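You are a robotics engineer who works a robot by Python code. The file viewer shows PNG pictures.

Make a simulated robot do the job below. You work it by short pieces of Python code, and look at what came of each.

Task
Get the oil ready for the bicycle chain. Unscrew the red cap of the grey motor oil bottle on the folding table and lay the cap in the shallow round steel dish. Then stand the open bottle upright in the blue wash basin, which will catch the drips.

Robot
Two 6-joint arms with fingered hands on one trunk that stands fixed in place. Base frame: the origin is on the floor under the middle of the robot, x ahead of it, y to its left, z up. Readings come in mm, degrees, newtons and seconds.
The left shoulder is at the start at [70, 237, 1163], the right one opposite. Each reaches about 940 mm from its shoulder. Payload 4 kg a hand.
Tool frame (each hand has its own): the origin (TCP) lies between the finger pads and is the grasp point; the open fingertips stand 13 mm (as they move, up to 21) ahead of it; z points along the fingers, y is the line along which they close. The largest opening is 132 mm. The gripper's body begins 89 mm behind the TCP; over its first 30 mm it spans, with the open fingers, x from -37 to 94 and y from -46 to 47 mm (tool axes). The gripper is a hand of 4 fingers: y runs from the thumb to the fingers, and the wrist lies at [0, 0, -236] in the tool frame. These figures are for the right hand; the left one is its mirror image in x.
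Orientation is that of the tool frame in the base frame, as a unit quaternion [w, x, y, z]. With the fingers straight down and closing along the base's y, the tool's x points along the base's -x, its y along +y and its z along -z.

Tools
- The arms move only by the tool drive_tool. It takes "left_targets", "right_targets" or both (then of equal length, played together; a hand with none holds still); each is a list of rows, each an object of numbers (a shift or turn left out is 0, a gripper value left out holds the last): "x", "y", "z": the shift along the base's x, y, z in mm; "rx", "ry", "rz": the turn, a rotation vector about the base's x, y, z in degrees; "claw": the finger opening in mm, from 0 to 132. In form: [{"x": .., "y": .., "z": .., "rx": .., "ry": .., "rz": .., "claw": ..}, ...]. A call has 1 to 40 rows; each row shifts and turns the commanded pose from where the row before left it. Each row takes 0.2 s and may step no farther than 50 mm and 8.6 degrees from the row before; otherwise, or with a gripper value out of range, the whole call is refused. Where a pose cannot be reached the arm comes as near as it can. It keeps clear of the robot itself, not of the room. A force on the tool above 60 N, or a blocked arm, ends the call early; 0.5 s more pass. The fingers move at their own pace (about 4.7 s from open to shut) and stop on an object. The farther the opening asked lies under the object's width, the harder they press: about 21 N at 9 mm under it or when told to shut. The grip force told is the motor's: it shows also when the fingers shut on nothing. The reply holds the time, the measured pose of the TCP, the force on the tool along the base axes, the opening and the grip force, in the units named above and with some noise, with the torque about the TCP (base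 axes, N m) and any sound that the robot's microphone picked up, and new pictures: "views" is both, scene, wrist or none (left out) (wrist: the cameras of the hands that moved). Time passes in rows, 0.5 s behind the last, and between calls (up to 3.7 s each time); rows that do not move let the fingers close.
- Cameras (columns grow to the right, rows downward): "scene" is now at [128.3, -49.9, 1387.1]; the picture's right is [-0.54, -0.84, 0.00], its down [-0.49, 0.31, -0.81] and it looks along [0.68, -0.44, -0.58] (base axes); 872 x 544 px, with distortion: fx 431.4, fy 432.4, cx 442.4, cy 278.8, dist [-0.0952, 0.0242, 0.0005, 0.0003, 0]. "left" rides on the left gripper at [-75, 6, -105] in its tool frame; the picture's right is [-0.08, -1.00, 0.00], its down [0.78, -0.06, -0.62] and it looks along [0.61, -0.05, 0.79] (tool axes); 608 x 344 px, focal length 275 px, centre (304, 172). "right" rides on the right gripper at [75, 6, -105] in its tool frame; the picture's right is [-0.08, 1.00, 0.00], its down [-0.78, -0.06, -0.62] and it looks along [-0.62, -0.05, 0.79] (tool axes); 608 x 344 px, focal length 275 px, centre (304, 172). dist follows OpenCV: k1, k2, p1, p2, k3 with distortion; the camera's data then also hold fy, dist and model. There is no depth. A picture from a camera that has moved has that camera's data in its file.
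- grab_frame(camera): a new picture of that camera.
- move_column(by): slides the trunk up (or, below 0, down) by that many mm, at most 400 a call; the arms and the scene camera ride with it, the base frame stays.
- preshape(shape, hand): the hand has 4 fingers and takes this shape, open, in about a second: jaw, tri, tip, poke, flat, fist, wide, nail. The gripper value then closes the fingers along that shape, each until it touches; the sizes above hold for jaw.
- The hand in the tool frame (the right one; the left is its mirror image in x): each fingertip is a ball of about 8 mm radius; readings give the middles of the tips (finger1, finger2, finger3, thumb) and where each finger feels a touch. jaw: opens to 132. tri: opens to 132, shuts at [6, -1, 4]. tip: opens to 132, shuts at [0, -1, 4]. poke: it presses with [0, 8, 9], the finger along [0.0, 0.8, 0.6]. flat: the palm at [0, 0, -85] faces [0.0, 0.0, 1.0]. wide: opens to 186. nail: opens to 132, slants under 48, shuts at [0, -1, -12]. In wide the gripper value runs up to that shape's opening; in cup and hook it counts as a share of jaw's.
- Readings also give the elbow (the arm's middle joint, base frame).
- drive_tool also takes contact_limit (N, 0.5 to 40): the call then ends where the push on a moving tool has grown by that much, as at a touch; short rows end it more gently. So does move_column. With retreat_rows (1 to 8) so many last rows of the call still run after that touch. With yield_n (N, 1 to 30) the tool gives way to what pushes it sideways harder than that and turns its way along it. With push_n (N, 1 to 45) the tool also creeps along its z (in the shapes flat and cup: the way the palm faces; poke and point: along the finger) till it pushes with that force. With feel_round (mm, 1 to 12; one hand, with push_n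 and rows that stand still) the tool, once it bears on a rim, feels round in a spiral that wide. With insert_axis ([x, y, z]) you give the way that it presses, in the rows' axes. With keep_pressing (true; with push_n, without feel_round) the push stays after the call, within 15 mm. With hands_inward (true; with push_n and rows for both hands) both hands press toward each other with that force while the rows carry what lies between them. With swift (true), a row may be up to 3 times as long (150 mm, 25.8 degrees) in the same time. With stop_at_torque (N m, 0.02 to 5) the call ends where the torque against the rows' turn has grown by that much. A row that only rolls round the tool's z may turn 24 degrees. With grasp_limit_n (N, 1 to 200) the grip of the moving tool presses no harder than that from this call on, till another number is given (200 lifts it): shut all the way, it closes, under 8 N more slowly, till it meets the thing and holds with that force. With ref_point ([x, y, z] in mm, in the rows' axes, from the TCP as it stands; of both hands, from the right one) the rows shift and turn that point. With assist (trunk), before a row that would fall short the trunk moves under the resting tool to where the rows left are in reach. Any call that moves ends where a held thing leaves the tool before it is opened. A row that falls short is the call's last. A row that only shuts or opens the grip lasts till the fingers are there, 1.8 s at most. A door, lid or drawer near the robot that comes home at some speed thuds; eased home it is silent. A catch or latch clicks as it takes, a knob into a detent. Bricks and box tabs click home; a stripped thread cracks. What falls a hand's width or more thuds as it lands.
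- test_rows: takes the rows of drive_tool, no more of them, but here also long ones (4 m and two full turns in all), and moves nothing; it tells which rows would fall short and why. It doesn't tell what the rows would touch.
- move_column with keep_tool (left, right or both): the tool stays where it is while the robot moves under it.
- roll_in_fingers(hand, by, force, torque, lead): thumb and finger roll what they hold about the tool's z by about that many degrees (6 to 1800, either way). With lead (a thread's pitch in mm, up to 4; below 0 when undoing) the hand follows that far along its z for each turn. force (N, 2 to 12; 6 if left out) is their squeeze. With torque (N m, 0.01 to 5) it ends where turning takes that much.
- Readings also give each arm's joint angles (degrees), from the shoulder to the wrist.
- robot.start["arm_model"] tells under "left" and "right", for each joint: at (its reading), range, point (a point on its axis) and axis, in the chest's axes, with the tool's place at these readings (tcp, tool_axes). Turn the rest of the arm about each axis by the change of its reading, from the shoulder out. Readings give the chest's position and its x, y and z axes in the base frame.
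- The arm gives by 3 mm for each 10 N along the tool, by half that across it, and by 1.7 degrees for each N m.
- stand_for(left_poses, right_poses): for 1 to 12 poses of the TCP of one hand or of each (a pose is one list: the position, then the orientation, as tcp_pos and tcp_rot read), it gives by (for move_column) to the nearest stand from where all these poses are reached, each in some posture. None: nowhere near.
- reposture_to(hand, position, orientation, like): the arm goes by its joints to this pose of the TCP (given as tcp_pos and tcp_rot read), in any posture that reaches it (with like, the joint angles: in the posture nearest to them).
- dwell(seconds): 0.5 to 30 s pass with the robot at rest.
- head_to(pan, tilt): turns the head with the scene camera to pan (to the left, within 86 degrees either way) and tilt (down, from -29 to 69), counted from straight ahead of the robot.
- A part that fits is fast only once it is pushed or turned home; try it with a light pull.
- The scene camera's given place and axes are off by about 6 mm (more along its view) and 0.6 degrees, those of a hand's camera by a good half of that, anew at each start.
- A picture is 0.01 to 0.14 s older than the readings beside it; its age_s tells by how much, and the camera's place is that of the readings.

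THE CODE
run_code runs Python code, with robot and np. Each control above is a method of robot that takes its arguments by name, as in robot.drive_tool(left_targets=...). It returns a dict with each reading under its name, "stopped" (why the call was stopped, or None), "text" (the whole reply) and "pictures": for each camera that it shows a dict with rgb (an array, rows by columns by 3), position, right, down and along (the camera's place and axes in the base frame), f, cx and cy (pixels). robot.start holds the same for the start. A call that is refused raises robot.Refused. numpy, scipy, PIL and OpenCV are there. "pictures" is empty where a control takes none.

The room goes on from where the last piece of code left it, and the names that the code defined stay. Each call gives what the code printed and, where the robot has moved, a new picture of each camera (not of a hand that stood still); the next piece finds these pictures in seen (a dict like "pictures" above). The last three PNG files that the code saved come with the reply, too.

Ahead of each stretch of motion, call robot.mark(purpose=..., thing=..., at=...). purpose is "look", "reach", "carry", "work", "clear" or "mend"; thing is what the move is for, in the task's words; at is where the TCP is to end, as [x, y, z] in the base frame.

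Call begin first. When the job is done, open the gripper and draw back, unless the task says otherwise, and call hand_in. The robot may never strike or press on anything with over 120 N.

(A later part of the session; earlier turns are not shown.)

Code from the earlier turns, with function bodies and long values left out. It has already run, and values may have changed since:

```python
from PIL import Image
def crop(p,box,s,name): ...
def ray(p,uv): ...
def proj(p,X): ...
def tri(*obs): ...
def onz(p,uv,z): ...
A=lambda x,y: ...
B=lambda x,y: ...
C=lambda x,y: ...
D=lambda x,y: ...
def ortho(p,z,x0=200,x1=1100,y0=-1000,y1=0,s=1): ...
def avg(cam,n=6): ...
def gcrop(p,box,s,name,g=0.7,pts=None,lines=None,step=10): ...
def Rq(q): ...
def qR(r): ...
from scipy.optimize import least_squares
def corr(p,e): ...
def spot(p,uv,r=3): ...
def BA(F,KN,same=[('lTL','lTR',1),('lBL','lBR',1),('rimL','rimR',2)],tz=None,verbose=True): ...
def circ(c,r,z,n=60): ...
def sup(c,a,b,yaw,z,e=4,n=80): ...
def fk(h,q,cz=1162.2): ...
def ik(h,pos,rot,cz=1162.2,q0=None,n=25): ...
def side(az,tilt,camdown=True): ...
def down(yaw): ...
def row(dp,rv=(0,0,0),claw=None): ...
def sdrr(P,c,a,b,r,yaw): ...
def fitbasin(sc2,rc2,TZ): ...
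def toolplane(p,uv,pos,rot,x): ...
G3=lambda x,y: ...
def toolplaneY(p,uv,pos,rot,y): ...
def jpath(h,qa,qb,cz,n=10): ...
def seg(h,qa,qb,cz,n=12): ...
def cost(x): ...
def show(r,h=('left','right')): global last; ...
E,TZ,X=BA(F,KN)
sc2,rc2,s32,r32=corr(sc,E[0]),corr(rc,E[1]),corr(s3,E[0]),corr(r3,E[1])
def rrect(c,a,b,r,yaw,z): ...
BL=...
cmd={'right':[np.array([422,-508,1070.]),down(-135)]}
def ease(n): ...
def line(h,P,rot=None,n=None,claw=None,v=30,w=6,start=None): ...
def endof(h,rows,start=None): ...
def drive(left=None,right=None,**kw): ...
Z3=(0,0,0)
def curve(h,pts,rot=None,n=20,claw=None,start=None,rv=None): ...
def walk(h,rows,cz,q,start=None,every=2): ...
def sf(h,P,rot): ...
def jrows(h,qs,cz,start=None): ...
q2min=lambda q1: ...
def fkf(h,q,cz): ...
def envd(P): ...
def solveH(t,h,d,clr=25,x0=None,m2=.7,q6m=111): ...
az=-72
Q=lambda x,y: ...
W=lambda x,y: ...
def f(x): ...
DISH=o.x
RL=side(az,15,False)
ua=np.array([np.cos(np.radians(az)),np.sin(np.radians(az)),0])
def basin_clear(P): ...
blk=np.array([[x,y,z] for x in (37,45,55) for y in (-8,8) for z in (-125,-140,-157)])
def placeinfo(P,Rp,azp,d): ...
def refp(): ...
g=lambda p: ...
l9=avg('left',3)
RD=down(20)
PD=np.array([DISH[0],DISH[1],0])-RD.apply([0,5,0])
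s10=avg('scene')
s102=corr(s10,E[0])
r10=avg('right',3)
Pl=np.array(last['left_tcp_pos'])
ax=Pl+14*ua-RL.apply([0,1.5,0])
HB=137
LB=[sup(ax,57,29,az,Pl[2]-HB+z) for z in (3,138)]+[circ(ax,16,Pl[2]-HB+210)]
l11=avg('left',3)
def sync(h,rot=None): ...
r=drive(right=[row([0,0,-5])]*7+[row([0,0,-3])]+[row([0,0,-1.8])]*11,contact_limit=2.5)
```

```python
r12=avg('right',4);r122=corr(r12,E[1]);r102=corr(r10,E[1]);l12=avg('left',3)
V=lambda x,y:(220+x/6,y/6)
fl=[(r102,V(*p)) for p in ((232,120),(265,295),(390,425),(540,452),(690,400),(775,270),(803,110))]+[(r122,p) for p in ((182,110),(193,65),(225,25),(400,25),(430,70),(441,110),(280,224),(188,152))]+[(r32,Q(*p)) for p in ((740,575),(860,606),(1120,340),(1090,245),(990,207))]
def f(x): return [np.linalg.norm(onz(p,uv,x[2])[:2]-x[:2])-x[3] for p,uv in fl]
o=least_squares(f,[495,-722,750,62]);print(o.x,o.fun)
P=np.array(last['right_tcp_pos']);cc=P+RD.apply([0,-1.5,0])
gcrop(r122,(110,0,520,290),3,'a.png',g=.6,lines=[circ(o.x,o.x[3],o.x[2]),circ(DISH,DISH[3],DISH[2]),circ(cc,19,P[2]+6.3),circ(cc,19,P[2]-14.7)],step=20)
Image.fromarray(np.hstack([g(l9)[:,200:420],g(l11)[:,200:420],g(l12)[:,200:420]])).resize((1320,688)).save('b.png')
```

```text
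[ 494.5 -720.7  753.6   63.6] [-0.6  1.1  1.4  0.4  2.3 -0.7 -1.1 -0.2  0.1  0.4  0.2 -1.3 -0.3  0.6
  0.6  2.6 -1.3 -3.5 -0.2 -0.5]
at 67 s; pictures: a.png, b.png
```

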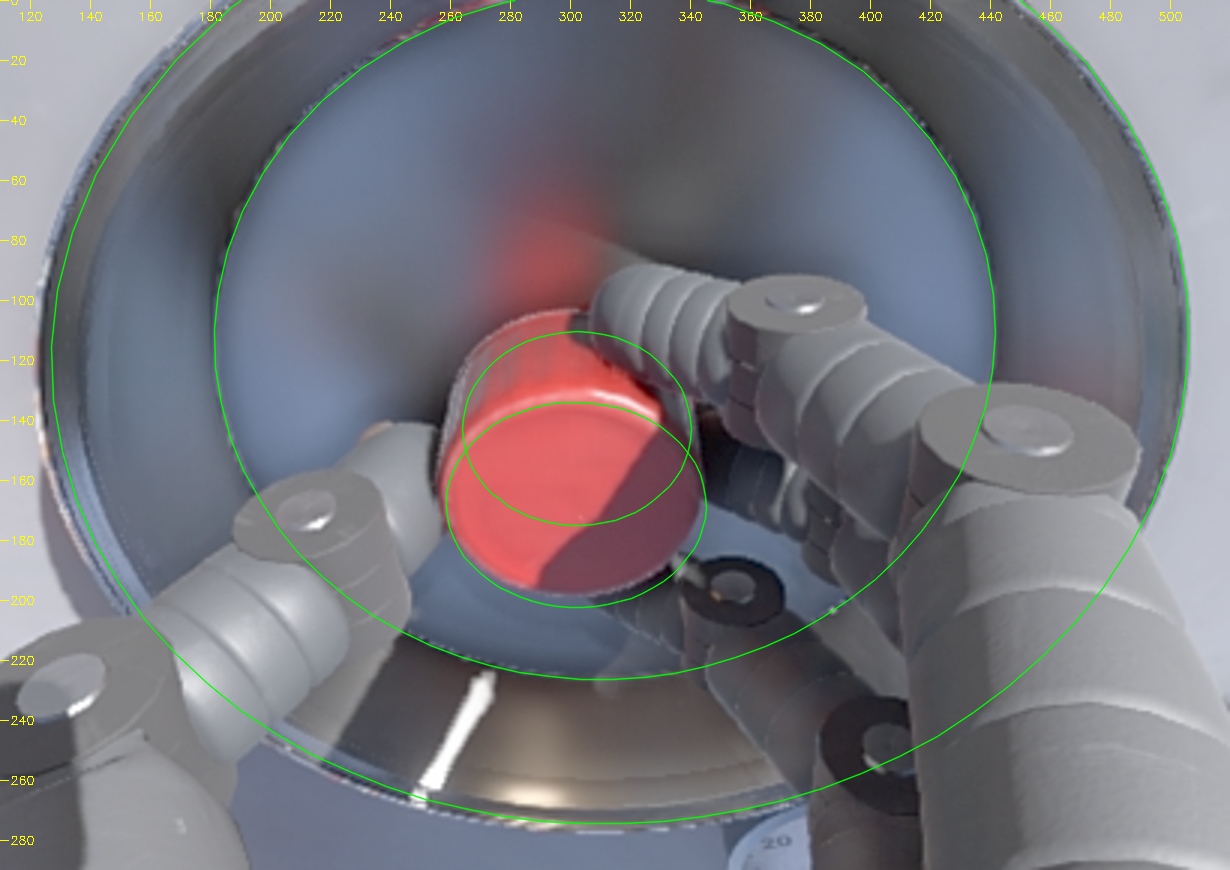

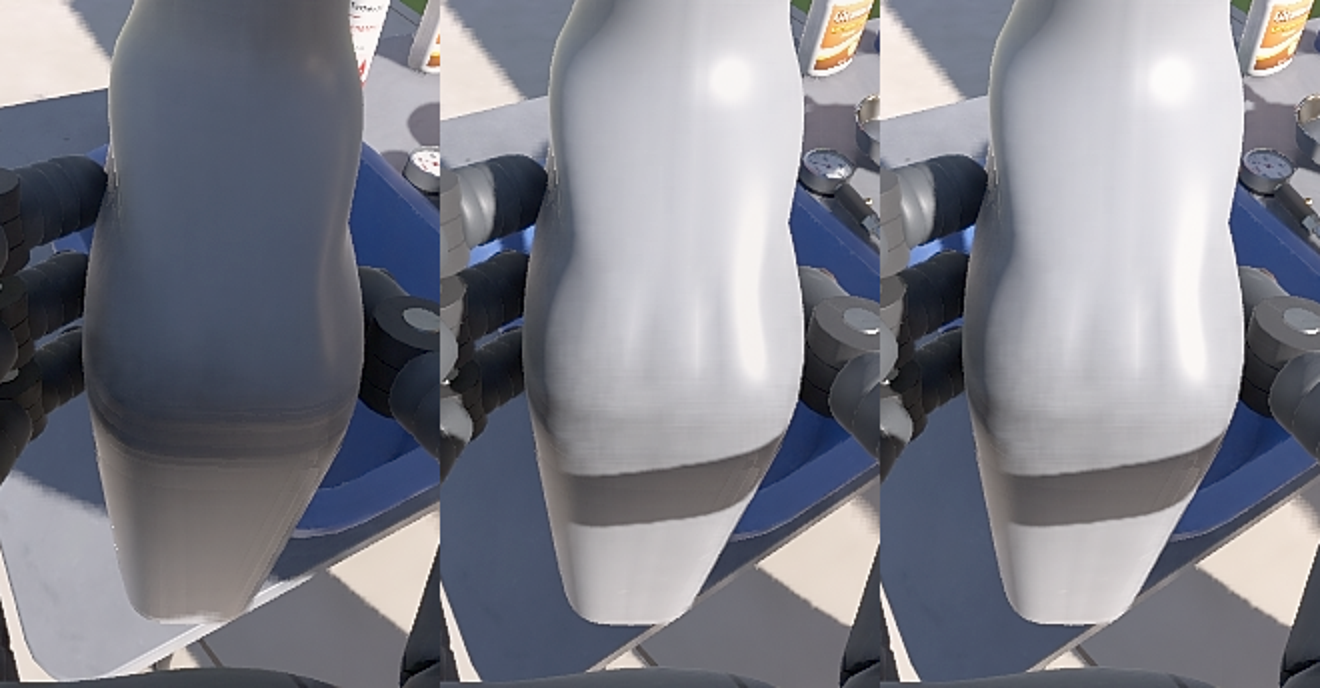

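```python
sync('right',RD)
robot.mark(purpose="clear",thing="red cap in the steel dish",at=[485,-705,1010])
r=drive(right=[row([0,-1,-1],claw=47),row(Z3,claw=47),row(Z3),row(Z3)]+[row([0,0,a]) for a in (6,12,20,25)]);show(r,'right')
s13=avg('scene');s132=corr(s13,E[0]);l13=avg('left',4)
Pl=np.array(last['left_tcp_pos']);Rl_=Rq(last['left_tcp_rot']);zl=Rl_.apply([0,0,1]);azl=np.degrees(np.arctan2(zl[1],zl[0]));print(azl,np.degrees(np.arcsin(-zl[2])),Rl_.apply([0,1,0])[2])
ul=np.array([np.cos(np.radians(azl)),np.sin(np.radians(azl)),0])
ax=Pl+14*ul-Rl_.apply([0,1.5,0])
LB=[sup(ax,57,28,azl,Pl[2]-HB+z) for z in (3,138)]+[circ(ax,16,Pl[2]-HB+210)]
gcrop(s132,(140,90,340,265),6,'a.png',g=.8,lines=LB,pts=Pl+Rl_.apply(np.vstack([blk,last['left_fingertips']])))
gcrop(s132,(270,140,470,310),6,'b.png',g=.6,lines=BL)
```

```text
t 69.2 stopped None cz [0.9, -0.6, 1197.6]
right {'tcp_pos': [493.3, -726.1, 830.2], 'tcp_rot': [0.001, -0.174, 0.985, -0.001], 'wrist_force': [0.3, -0.9, 0.6], 'wrist_torque': [0.01, 0.04, -0.02], 'width': 47.4, 'finger_force': 0.0, 'shape': 'jaw', 'fingertips': [[23.5, 32.4, 5.3], [-0.3, 32.2, 5.3], [-23.2, 32.1, 4.4], [0.3, -33.6, 4.5]], 'joint angles': [34.3, 54.7, 0.0, 50.7, 42.8, -97.6, -141.5], 'elbow': [212.7, -529.1, 1043.4], "joints allow a turn about the tool's z of": [310.0, -30.0]}
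{}
-77.33669796965752 14.986084314082328 -0.002189538007480396
at 69 s; pictures: scene, right, a.png, b.png
```

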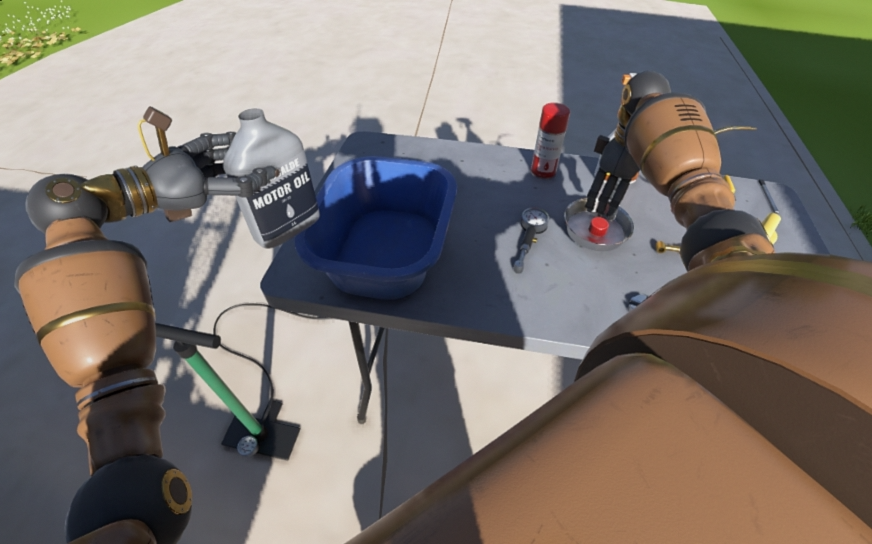

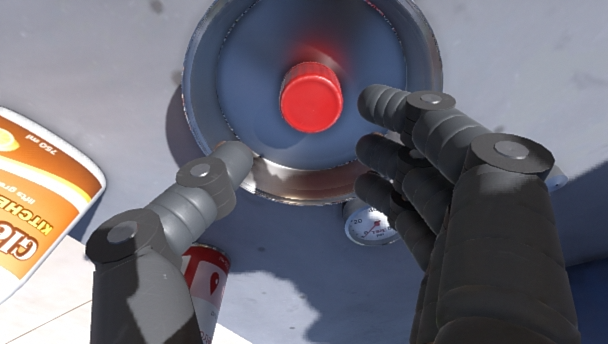

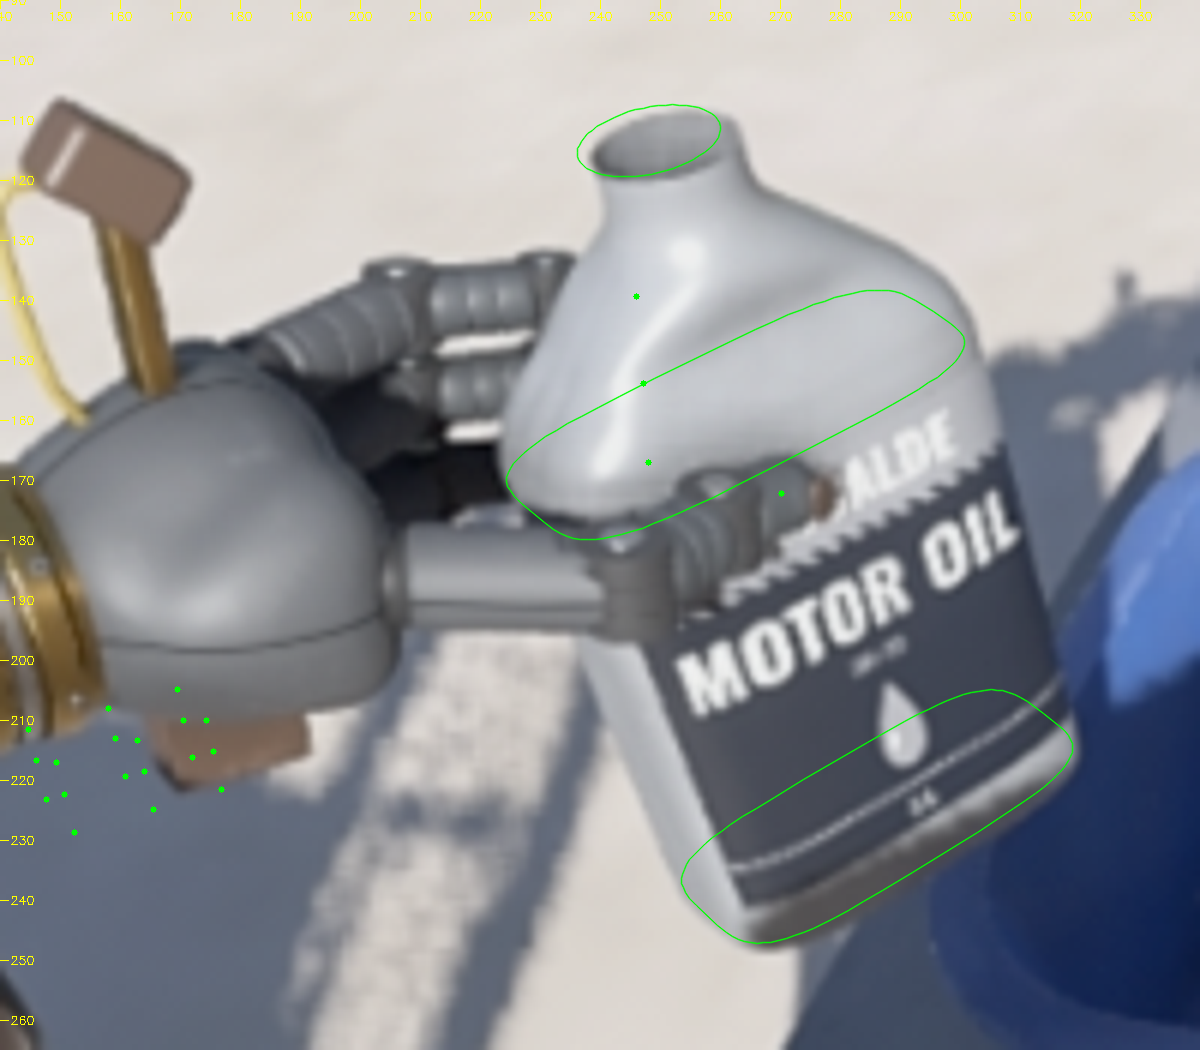

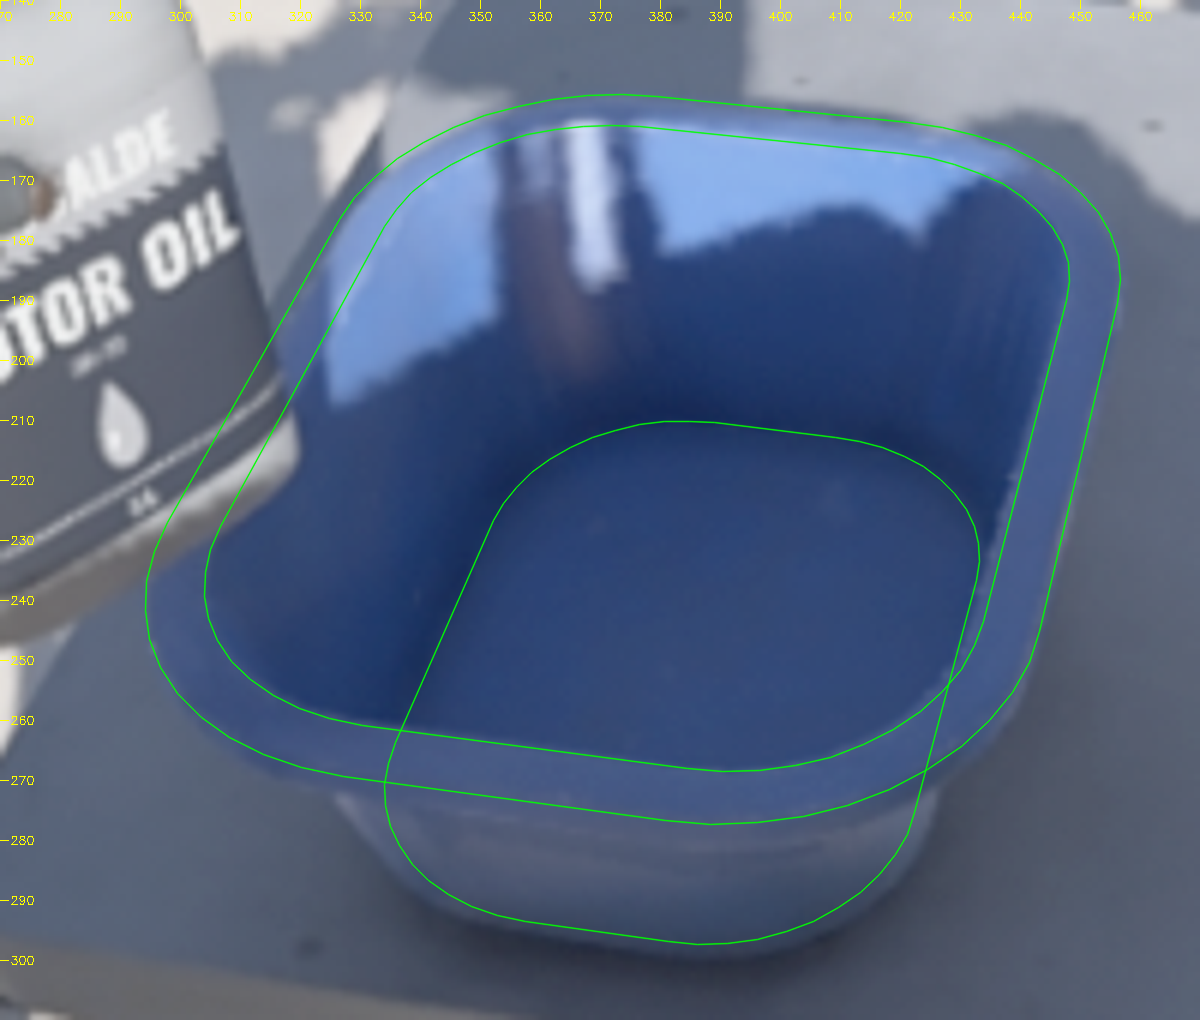

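```python
for uv in ((191.5,215.3),(170.5,222)): print(toolplaneY(s132,uv,Pl,Rl_,-8))
blk=np.array([[x,y,z] for x in (37,45,55) for y in (-8,8) for z in (-106,-120,-134)])
azp=-97.5;w=fk('left',[67.5,-21.7,0,21,0,0,0],1197.6)[2][5];Rp=side(azp,15,False);PT=w+236.3*Rp.apply([0,0,1]);PF=np.r_[PT[:2],TZ+4+HB]
print(PT,placeinfo(PF,Rp,azp,14))
sync('left');sync('right',RD)
n=14
p0,r0=cmd['left'];u=np.r_[0,np.cumsum(ease(n))];rowsL=[];st=[p0,r0];q=last['left_joint angles']
for s in u[1:]:
    P=p0+(PT-p0)*s;P[2]=p0[2]+(PT[2]-p0[2])*s**2;Rs=side(azl+(azp-azl)*s,15,False)
    rowsL.append(row(P-st[0],(Rs*st[1].inv()).as_rotvec(degrees=True)));st=[P,Rs]
    q,e=ik('left',P,Rs,1197.6,q0=q);print(P,q,round(e,1),round(q[1]-q2min(q[0]),1))
rowsR=curve('right',[[480,-720,930],[420,-680,1010]],n=n,claw=None)
for i,d_ in enumerate(rowsR): d_['claw']=132 if i>1 else 60
walk('right',rowsR,1197.6,last['right_joint angles'],every=4)
print(robot.test_rows(left_targets=rowsL,right_targets=rowsR)['text'])
```

```text
[  52.1   -8.  -104.4]
[  53.   -8. -133.]
[ 679.8 -244.9 1007.2] [12.6, 6.8, 9.4, 5.2]
[ 708.  -128.  1036.5] [ 46.2 -15.8   0.   68.   56.4 -80.4  29.1] 0.0 1.6
[ 706.4 -134.9 1036.3] [ 46.8 -16.3   0.   66.6  56.7 -80.7  28.3] 0.0 1.3
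[ 704.4 -143.1 1035.8] [ 47.6 -16.8   0.   64.9  57.  -81.   27.2] 0.0 1.0
[ 702.2 -152.3 1034.9] [ 48.6 -17.4   0.   62.7  57.4 -81.2  25.9] 0.0 0.6
[ 699.7 -162.4 1033.5] [ 49.7 -18.    0.   60.3  57.9 -81.4  24.5] 0.0 0.3
[ 697.2 -173.  1031.6] [ 50.9 -18.6   0.   57.4  58.4 -81.5  22.8] 0.0 -0.0
[ 694.5 -183.8 1029.2] [ 52.3 -19.2   0.   54.2  59.  -81.5  21. ] 0.0 -0.3
[ 691.9 -194.7 1026.4] [ 53.8 -19.7   0.   50.6  59.7 -81.4  19. ] 0.0 -0.5
[ 689.3 -205.3 1023.2] [ 55.6 -20.2   0.   46.6  60.5 -81.2  16.8] 0.0 -0.6
[ 686.9 -215.3 1019.7] [ 57.5 -20.7   0.   42.3  61.4 -80.8  14.4] 0.0 -0.7
[ 684.7 -224.6 1016.2] [ 59.6 -21.1   0.   37.6  62.4 -80.3  11.9] 0.0 -0.6
[ 682.7 -232.8 1012.7] [ 61.9 -21.4   0.   32.5  63.6 -79.6   9.2] 0.0 -0.4
[ 681.  -239.6 1009.7] [ 64.6 -21.6   0.   27.   64.9 -78.7   6.4] 0.0 -0.1
[ 679.8 -244.9 1007.2] [ 67.6 -21.7   0.   20.9  66.6 -77.7   3.3] 0.0 0.4
3 [ 489.3 -724.3  883.4] [  35.    58.     0.    56.2   45.6 -103.6 -139. ] 0.0
7 [ 473.4 -716.1  948.3] [  34.1   63.7    0.    64.4   52.3 -110.3 -134.4] 0.0
11 [ 435.6 -690.7  996.7] [  17.    80.8    0.    78.1   77.5 -104.8 -122.1] 0.0
13 [ 420. -680. 1010.] [   7.7   90.     0.    80.5   88.9  -99.2 -119.5] 7.1
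left hand would fall short: row 7, 8, 9, 10, 11, 12, 13, 14 (row 7: the arm would meet the robot's body; short by 4.0 mm and 1.0 degrees; another posture of the arm reaches the last pose; with assist the robot looks for a place from which the rows are in reach)
right hand would fall short: row 13, 14 (row 13: the arm can't take that pose from this posture; short by 4.0 mm and 0.0 degrees; the last pose is in reach with the trunk moved by -50.0 mm; with assist the robot looks for a place from which the rows are in reach)
left fingertips at the last pose, as now bent (base frame): [[709.0, -259.0, 1028.0], [711.0, -254.0, 1005.0], [712.0, -248.0, 983.0], [643.0, -243.0, 1006.0]]
right fingertips at the last pose, as now bent (base frame): [[389.0, -658.0, 1005.0], [410.0, -650.0, 1005.0], [432.0, -642.0, 1005.0], [433.0, -712.0, 1006.0]]
at 69 s; pictures: scene
```

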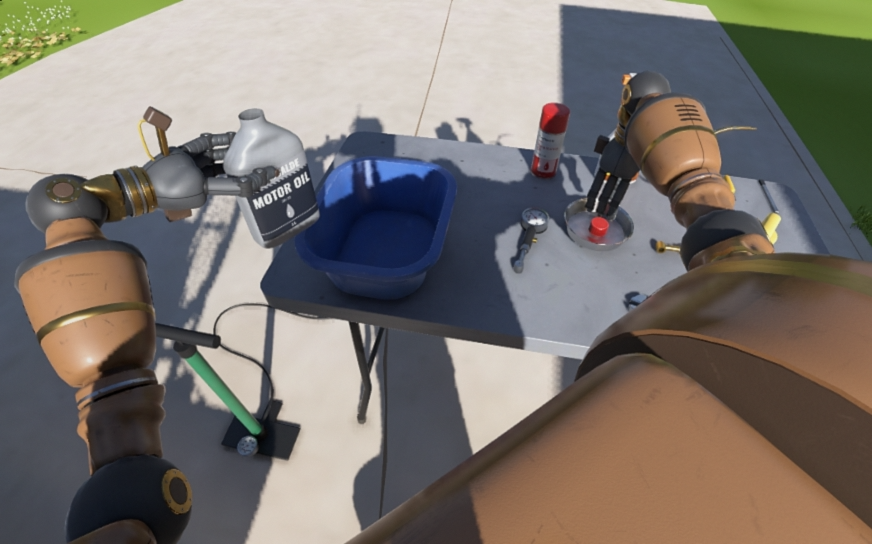

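```python
azp=-98.3;Rp=side(azp,15,False)
qa,_=ik('left',p0,r0,1197.6,q0=last['left_joint angles']);qb=np.array([67.8,-21.8,0,21,0,0,0])
rowsL=[];st=[p0,r0];q=qa
for s in u[1:]:
    Rs=side(azl+(azp-azl)*s,15,False);P=fk('left',qa+(qb-qa)*s,1197.6)[2][5]+236.3*Rs.apply([0,0,1])
    rowsL.append(row(P-st[0],(Rs*st[1].inv()).as_rotvec(degrees=True)));st=[P,Rs]
    q,e=ik('left',P,Rs,1197.6,q0=q);print(P,q,round(e,1),round(q[1]-q2min(q[0]),1))
PT=P;PF=np.r_[PT[:2],TZ+4+HB];print(placeinfo(PF,Rp,azp,14))
rowsR=curve('right',[[480,-720,930],[442,-688,1008]],n=n)
for i,d_ in enumerate(rowsR): d_['claw']=132 if i>1 else 60
walk('right',rowsR,1197.6,last['right_joint angles'],every=4)
t=robot.test_rows(left_targets=rowsL,right_targets=rowsR)['text'];print(t)
assert t.startswith('every row')
robot.mark(purpose="carry",thing="open bottle, into the blue wash basin",at=PF.tolist())
r=drive(left=rowsL,right=rowsR);show(r)
```

```text
[ 710.8 -128.9 1035.4] [ 46.7 -15.8   0.   67.   56.7 -80.1  28.6] 0.0 1.8
[ 712.3 -136.8 1034. ] [ 47.9 -16.1   0.   64.3  57.2 -79.9  27.2] 0.0 1.8
[ 713.4 -146.1 1032.2] [ 49.4 -16.5   0.   61.   57.9 -79.6  25.5] 0.0 1.7
[ 714.  -156.6 1030.2] [ 51.1 -17.    0.   57.4  58.6 -79.4  23.6] 0.0 1.6
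[ 713.7 -167.9 1028.1] [ 52.9 -17.5   0.   53.4  59.4 -79.2  21.4] 0.0 1.5
[ 712.4 -179.4 1025.9] [ 54.8 -18.1   0.   49.3  60.3 -78.9  19.2] 0.0 1.4
[ 710.  -190.9 1023.6] [ 56.8 -18.6   0.   45.   61.2 -78.7  16.9] 0.0 1.2
[ 706.5 -202.  1021.4] [ 58.7 -19.2   0.   40.7  62.1 -78.6  14.5] 0.0 1.1
[ 702.  -212.3 1019.2] [ 60.7 -19.7   0.   36.5  63.  -78.5  12.2] 0.0 0.9
[ 696.9 -221.6 1017.1] [ 62.5 -20.3   0.   32.6  63.9 -78.4  10. ] 0.0 0.8
[ 691.4 -229.7 1015.1] [ 64.2 -20.7   0.   28.9  64.8 -78.4   8. ] 0.0 0.7
[ 685.9 -236.4 1013.3] [ 65.7 -21.2   0.   25.7  65.5 -78.4   6.1] 0.0 0.6
[ 680.9 -241.7 1011.9] [ 66.9 -21.5   0.   23.   66.1 -78.4   4.6] 0.0 0.5
[ 676.9 -245.6 1010.7] [ 67.9 -21.8   0.   20.9  66.6 -78.5   3.4] 0.0 0.4
[12.5, 8.3, 9.4, 4.0]
3 [ 489.7 -724.6  878.4] [  34.9   57.7    0.    55.8   45.4 -103.1 -139.2] 0.0
7 [ 476.9 -718.   941.7] [  35.    62.6    0.    63.    50.7 -109.8 -135.4] 0.0
11 [ 452.1 -697.   992.9] [  28.5   71.4    0.    73.6   64.2 -112.2 -126.8] 0.0
13 [ 442. -688. 1008.] [  24.2   76.3    0.    77.3   71.3 -110.6 -123.2] 0.0
every row is in reach
left fingertips at the last pose, as now bent (base frame): [[706.0, -260.0, 1031.0], [709.0, -255.0, 1009.0], [709.0, -249.0, 986.0], [641.0, -243.0, 1009.0]]
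right fingertips at the last pose, as now bent (base frame): [[411.0, -666.0, 1003.0], [432.0, -658.0, 1003.0], [454.0, -650.0, 1003.0], [455.0, -720.0, 1004.0]]
t 72.6 stopped None cz [1.0, -0.9, 1197.6]
left {'tcp_pos': [677.4, -245.6, 1010.3], 'tcp_rot': [0.398, 0.602, 0.517, -0.461], 'wrist_force': [-0.6, 0.6, -7.6], 'wrist_torque': [0.1, -0.02, -0.01], 'width': 50.8, 'finger_force': 21.4, 'shape': 'jaw', 'fingertips': [[-23.2, 29.9, 4.2], [0.7, 31.7, 5.0], [22.5, 32.1, 4.9], [0.6, -37.1, 3.4]], 'touch': [[-21.8, 24.9, 5.1], [-0.4, 26.6, 4.7], [23.5, 25.9, 5.3], [0.4, -30.2, 2.9]], 'joint angles': [67.8, -21.8, 0.0, 21.4, 66.5, -78.7, 3.5], 'elbow': [393.0, 99.3, 1100.3], "joints allow a turn about the tool's z of": [170.0, -170.0]}
right {'tcp_pos': [442.9, -688.6, 1008.3], 'tcp_rot': [0.001, -0.174, 0.985, -0.001], 'wrist_force': [0.2, 0.0, -0.4], 'wrist_torque': [-0.02, -0.02, -0.01], 'width': 132.0, 'finger_force': 0.1, 'shape': 'jaw', 'fingertips': [[22.7, 73.2, 6.4], [0.4, 73.6, 5.2], [-22.8, 74.4, 5.7], [-0.1, -75.7, 4.2]], 'joint angles': [24.7, 76.0, 0.0, 77.2, 70.8, -110.9, -123.5], 'elbow': [135.8, -586.0, 1132.3], "joints allow a turn about the tool's z of": [290.0, -40.0]}
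{}
at 73 s; pictures: scene, right, left
```

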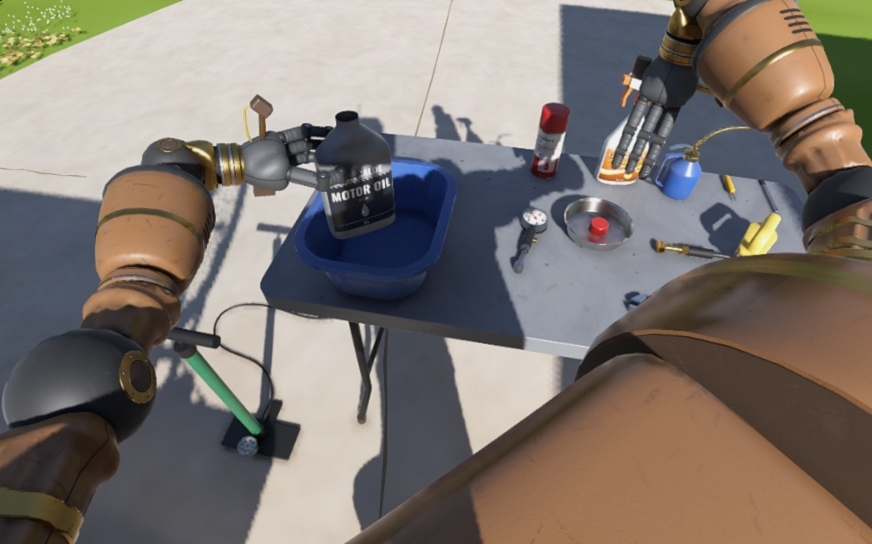

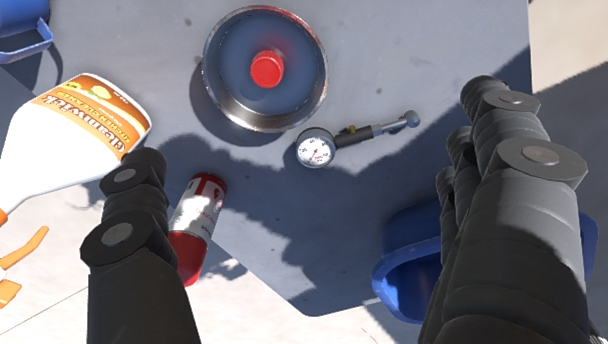

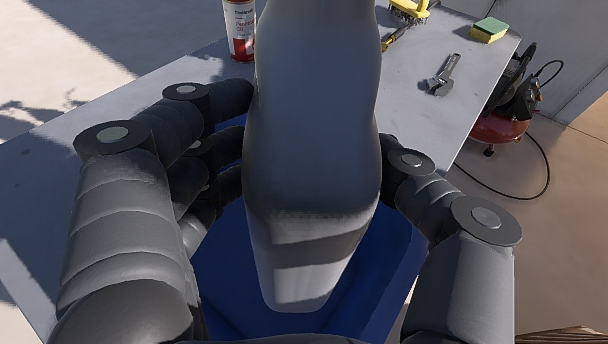

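```python
r=robot.move_column(by=-105,contact_limit=4);show(r,'left')
def basinview():
    global s14,Pl,Rl_
    s14=corr(avg('scene'),E[0])
    Pl=np.array(last['left_tcp_pos']);Rl_=Rq(last['left_tcp_rot']);zl=Rl_.apply([0,0,1]);a=np.degrees(np.arctan2(zl[1],zl[0]))
    ax=Pl+14*np.array([np.cos(np.radians(a)),np.sin(np.radians(a)),0])-Rl_.apply([0,1.5,0])
    LB=[sup(ax,57,28,a,Pl[2]-HB+3),circ(ax,16,Pl[2]-HB+210)]
    gcrop(s14,(200,80,470,270),4,'a.png',g=.55,lines=LB+BL,step=20);gcrop(s14,(200,80,470,270),4,'b.png',g=.55,step=20)
basinview();print(placeinfo(np.r_[Pl[:2],PF[2]],Rl_,azp,14))
```

```text
t 79.8 stopped None cz [2.5, -0.6, 1093.8]
left {'tcp_pos': [677.2, -245.4, 905.0], 'tcp_rot': [0.398, 0.601, 0.517, -0.461], 'wrist_force': [0.7, 0.0, -8.0], 'wrist_torque': [0.1, -0.05, 0.05], 'width': 50.8, 'finger_force': 21.1, 'shape': 'jaw', 'fingertips': [[-23.2, 29.9, 4.2], [0.7, 31.7, 5.0], [22.5, 32.1, 4.9], [0.6, -37.1, 3.4]], 'touch': [[-23.0, 24.9, 5.3], [-0.5, 26.5, 5.2], [22.4, 26.2, 5.1], [-0.1, -29.5, 3.2]], 'joint angles': [67.9, -21.8, 0.0, 21.0, 66.6, -78.5, 3.2], 'elbow': [388.0, 104.2, 996.1]}
{}
[12.5, 8.1, 9.3, 4.2]
at 80 s; pictures: scene, right, left, a.png, b.png
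```

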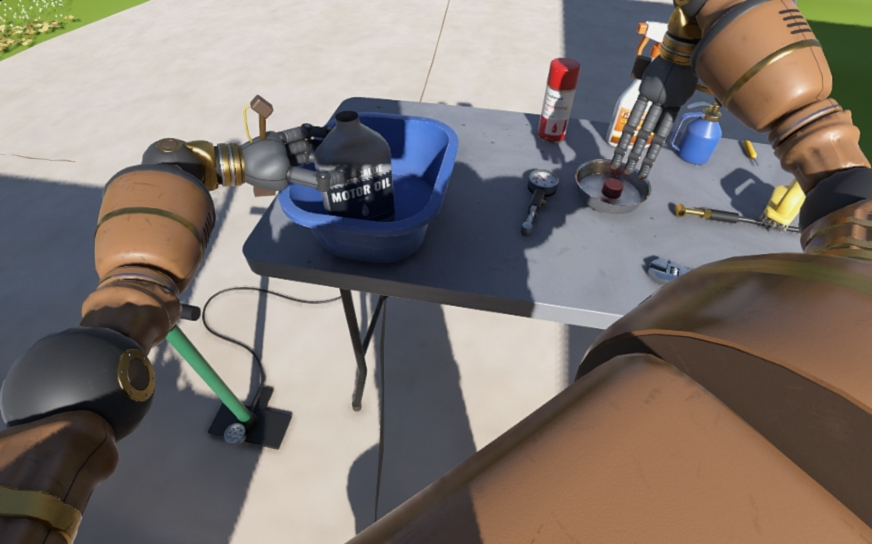

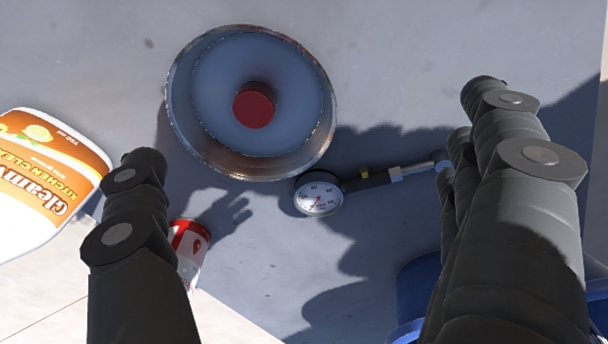

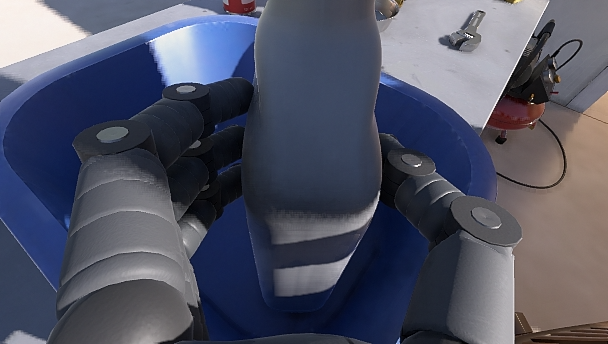

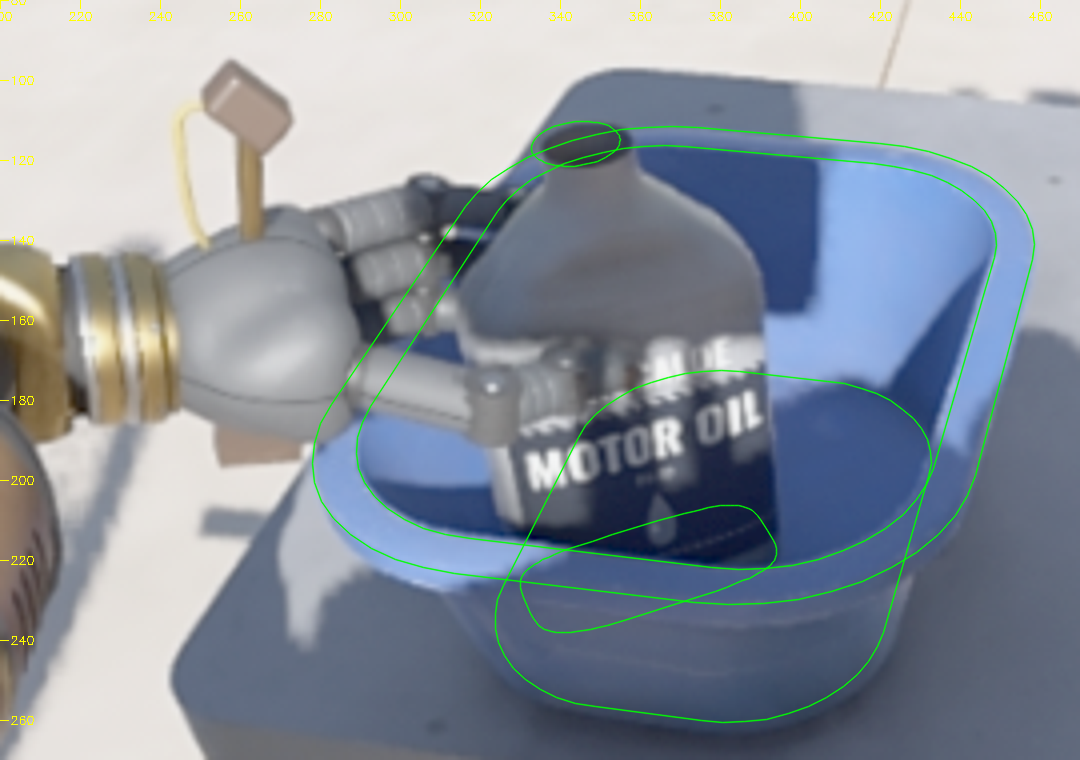

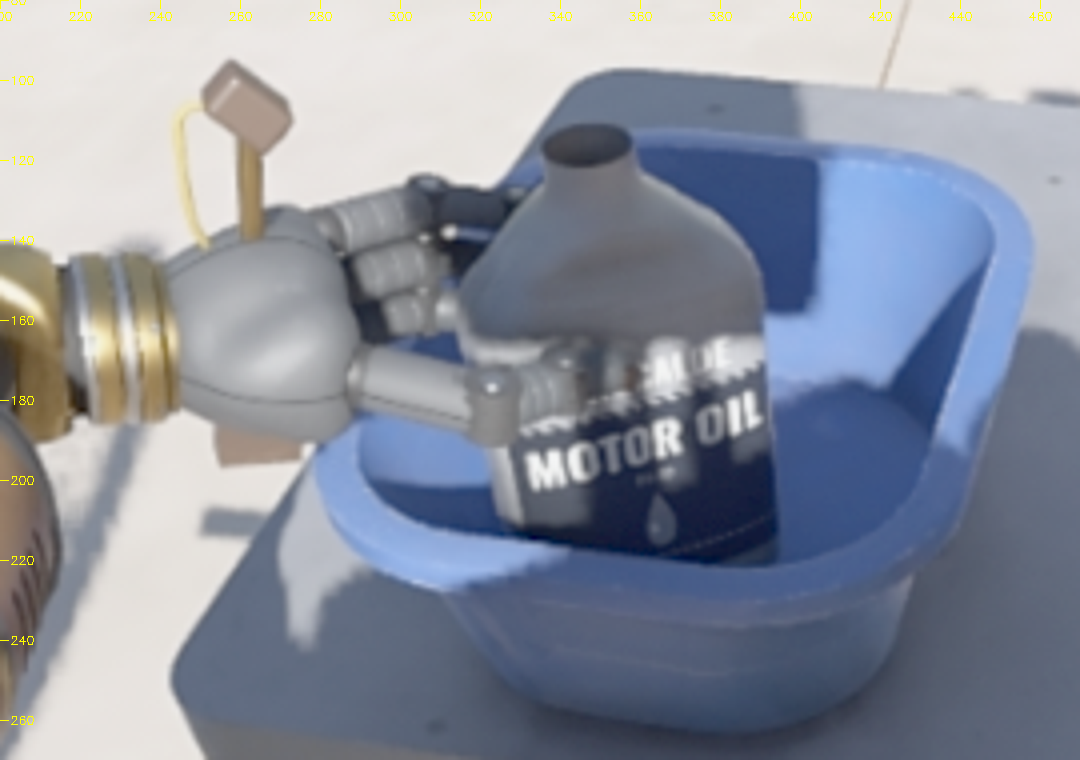

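```python
r=robot.move_column(by=-28,contact_limit=5);show(r,'left');basinview()
```

```text
t 82.2 stopped the force on the tool changed by as much as was asked; the commanded pose is now the measured one cz [0.3, -0.7, 1067.0]
left {'tcp_pos': [675.9, -244.3, 882.2], 'tcp_rot': [0.399, 0.601, 0.517, -0.462], 'wrist_force': [0.4, 0.3, -5.0], 'wrist_torque': [0.03, -0.07, 0.05], 'width': 50.8, 'finger_force': 20.9, 'shape': 'jaw', 'fingertips': [[-23.2, 29.9, 4.2], [0.7, 31.7, 5.0], [22.5, 32.1, 4.9], [0.6, -37.1, 3.4]], 'touch': [[-21.7, 24.7, 4.7], [-0.2, 26.8, 5.9], [23.3, 26.1, 4.4], [0.1, -29.2, 3.0]], 'joint angles': [67.4, -21.9, 0.0, 22.4, 66.4, -78.9, 4.2], 'elbow': [388.1, 102.4, 967.2]}
{}
at 82 s; pictures: scene, right, left, a.png, b.png
```

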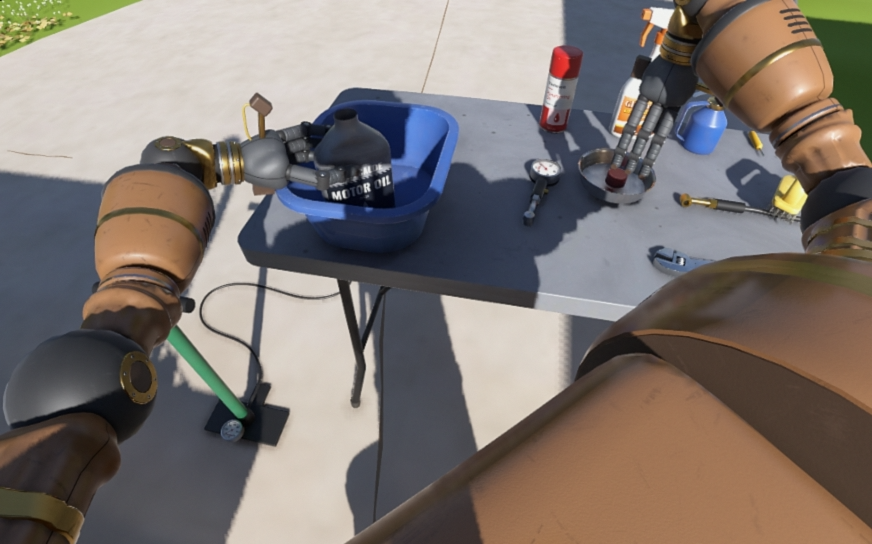

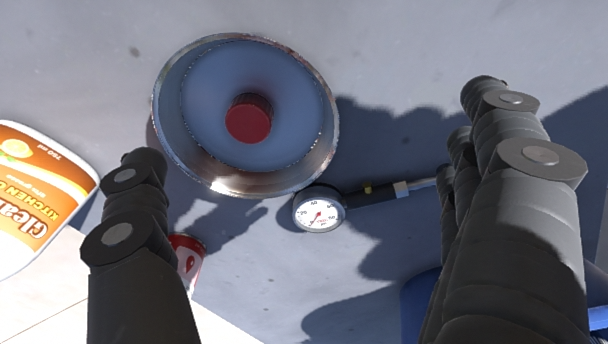

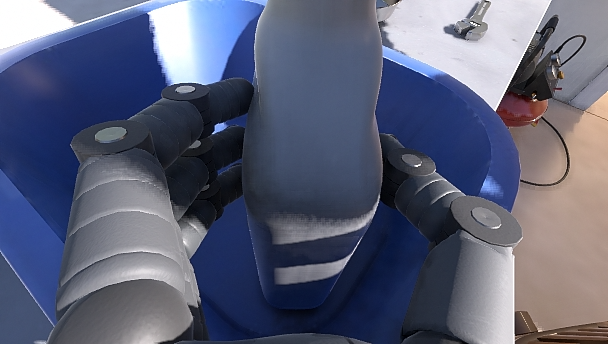

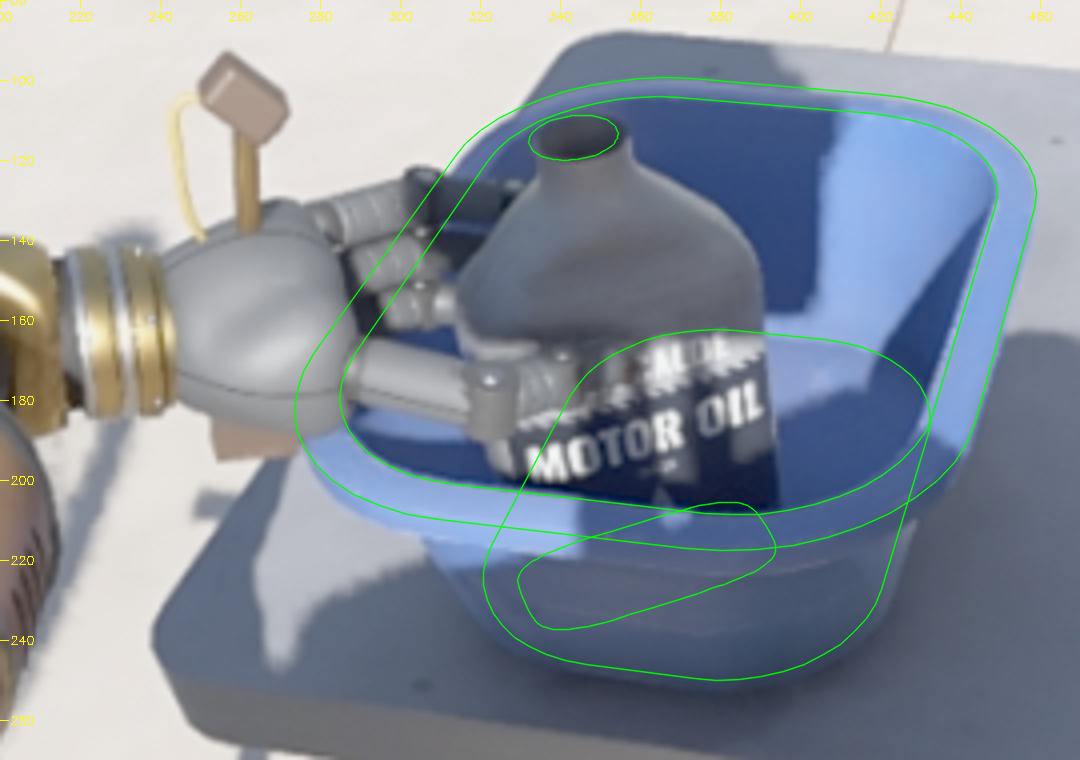

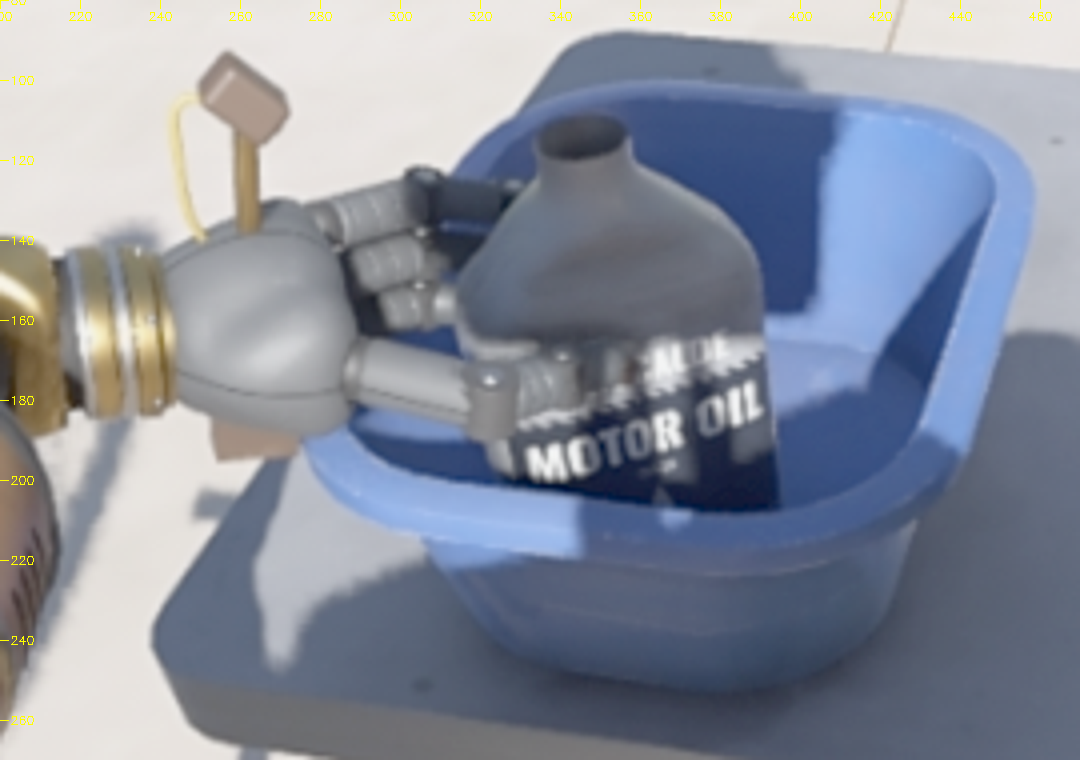

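```python
sync('left')
up_=np.array([np.cos(np.radians(azp)),np.sin(np.radians(azp)),0])
robot.mark(purpose="clear",thing="open bottle in the blue wash basin",at=[640,-40,990])
r=drive(left=[row([0,0,-1.2]),row(Z3),row(Z3,claw=80),row(Z3),row(Z3)]);show(r,'left');basinview()
p0=cmd['left'][0]
rowsL=curve('left',[p0-22*up_+[0,0,35],p0-90*up_+[-5,0,75],[650,-40,990]],n=13)
walk('left',rowsL,1067,last['left_joint angles'])
for i in range(1,9):
    s=endof('left',rowsL[:i]);print(placeinfo(s[0],s[1],azp,14)[1:],(s[1].inv().apply(s[0]-p0))[1].round(1))
```

```text
t 85.0 stopped None cz [-0.2, -0.6, 1067.1]
left {'tcp_pos': [676.8, -246.1, 881.1], 'tcp_rot': [0.399, 0.6, 0.517, -0.462], 'wrist_force': [0.1, -0.5, 0.8], 'mean force': [-0.13, 0.15, -0.35], 'wrist_torque': [0.01, -0.01, -0.02], 'width': 77.4, 'finger_force': 0.1, 'shape': 'jaw', 'fingertips': [[-23.0, 46.9, 4.8], [0.1, 47.8, 4.5], [23.3, 48.3, 5.3], [0.4, -49.0, 4.5]], 'joint angles': [69.3, -21.7, 0.0, 18.5, 67.6, -78.0, 2.1], 'elbow': [393.3, 106.0, 979.4], "joints allow a turn about the tool's z of": [170.0, -170.0]}
{}
1 [ 678.  -231.3  905.1] [ 65.3 -21.1   0.   29.9  65.3 -82.3   9. ] 0.0
3 [ 680.9 -204.7  930.6] [ 63.9 -19.3   0.   37.5  65.4 -86.4  13.9] 0.0
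5 [ 683.8 -163.6  952.5] [ 62.7 -16.1   0.   44.4  67.1 -91.2  18.1] 0.0
7 [ 680.3 -121.7  969. ] [ 60.9 -12.8   0.   51.5  69.6 -95.6  22.2] 0.0
9 [668.7 -82.4 981.4] [ 58.3  -9.5   0.   59.5  72.6 -99.5  26.6] 0.0
11 [655.3 -51.  988.3] [  56.    -6.7    0.    65.9   75.6 -102.2   30.1] 0.0
12 [650. -40. 990.] [  55.1   -5.6    0.    68.1   76.8 -103.    31.3] 0.0
[13.7, 18.3, 11.4] 0.2
[24.2, 31.6, 25.9] 0.2
[34.4, 45.4, 43.0] -0.1
[43.0, 61.8, 62.8] -0.8
[51.1, 81.4, 85.2] -2.0
[58.2, 102.3, 108.3] -4.0
[66.7, 122.7, 130.1] -7.5
[75.6, 143.1, 151.4] -13.6
at 85 s; pictures: scene, left, a.png, b.png
```

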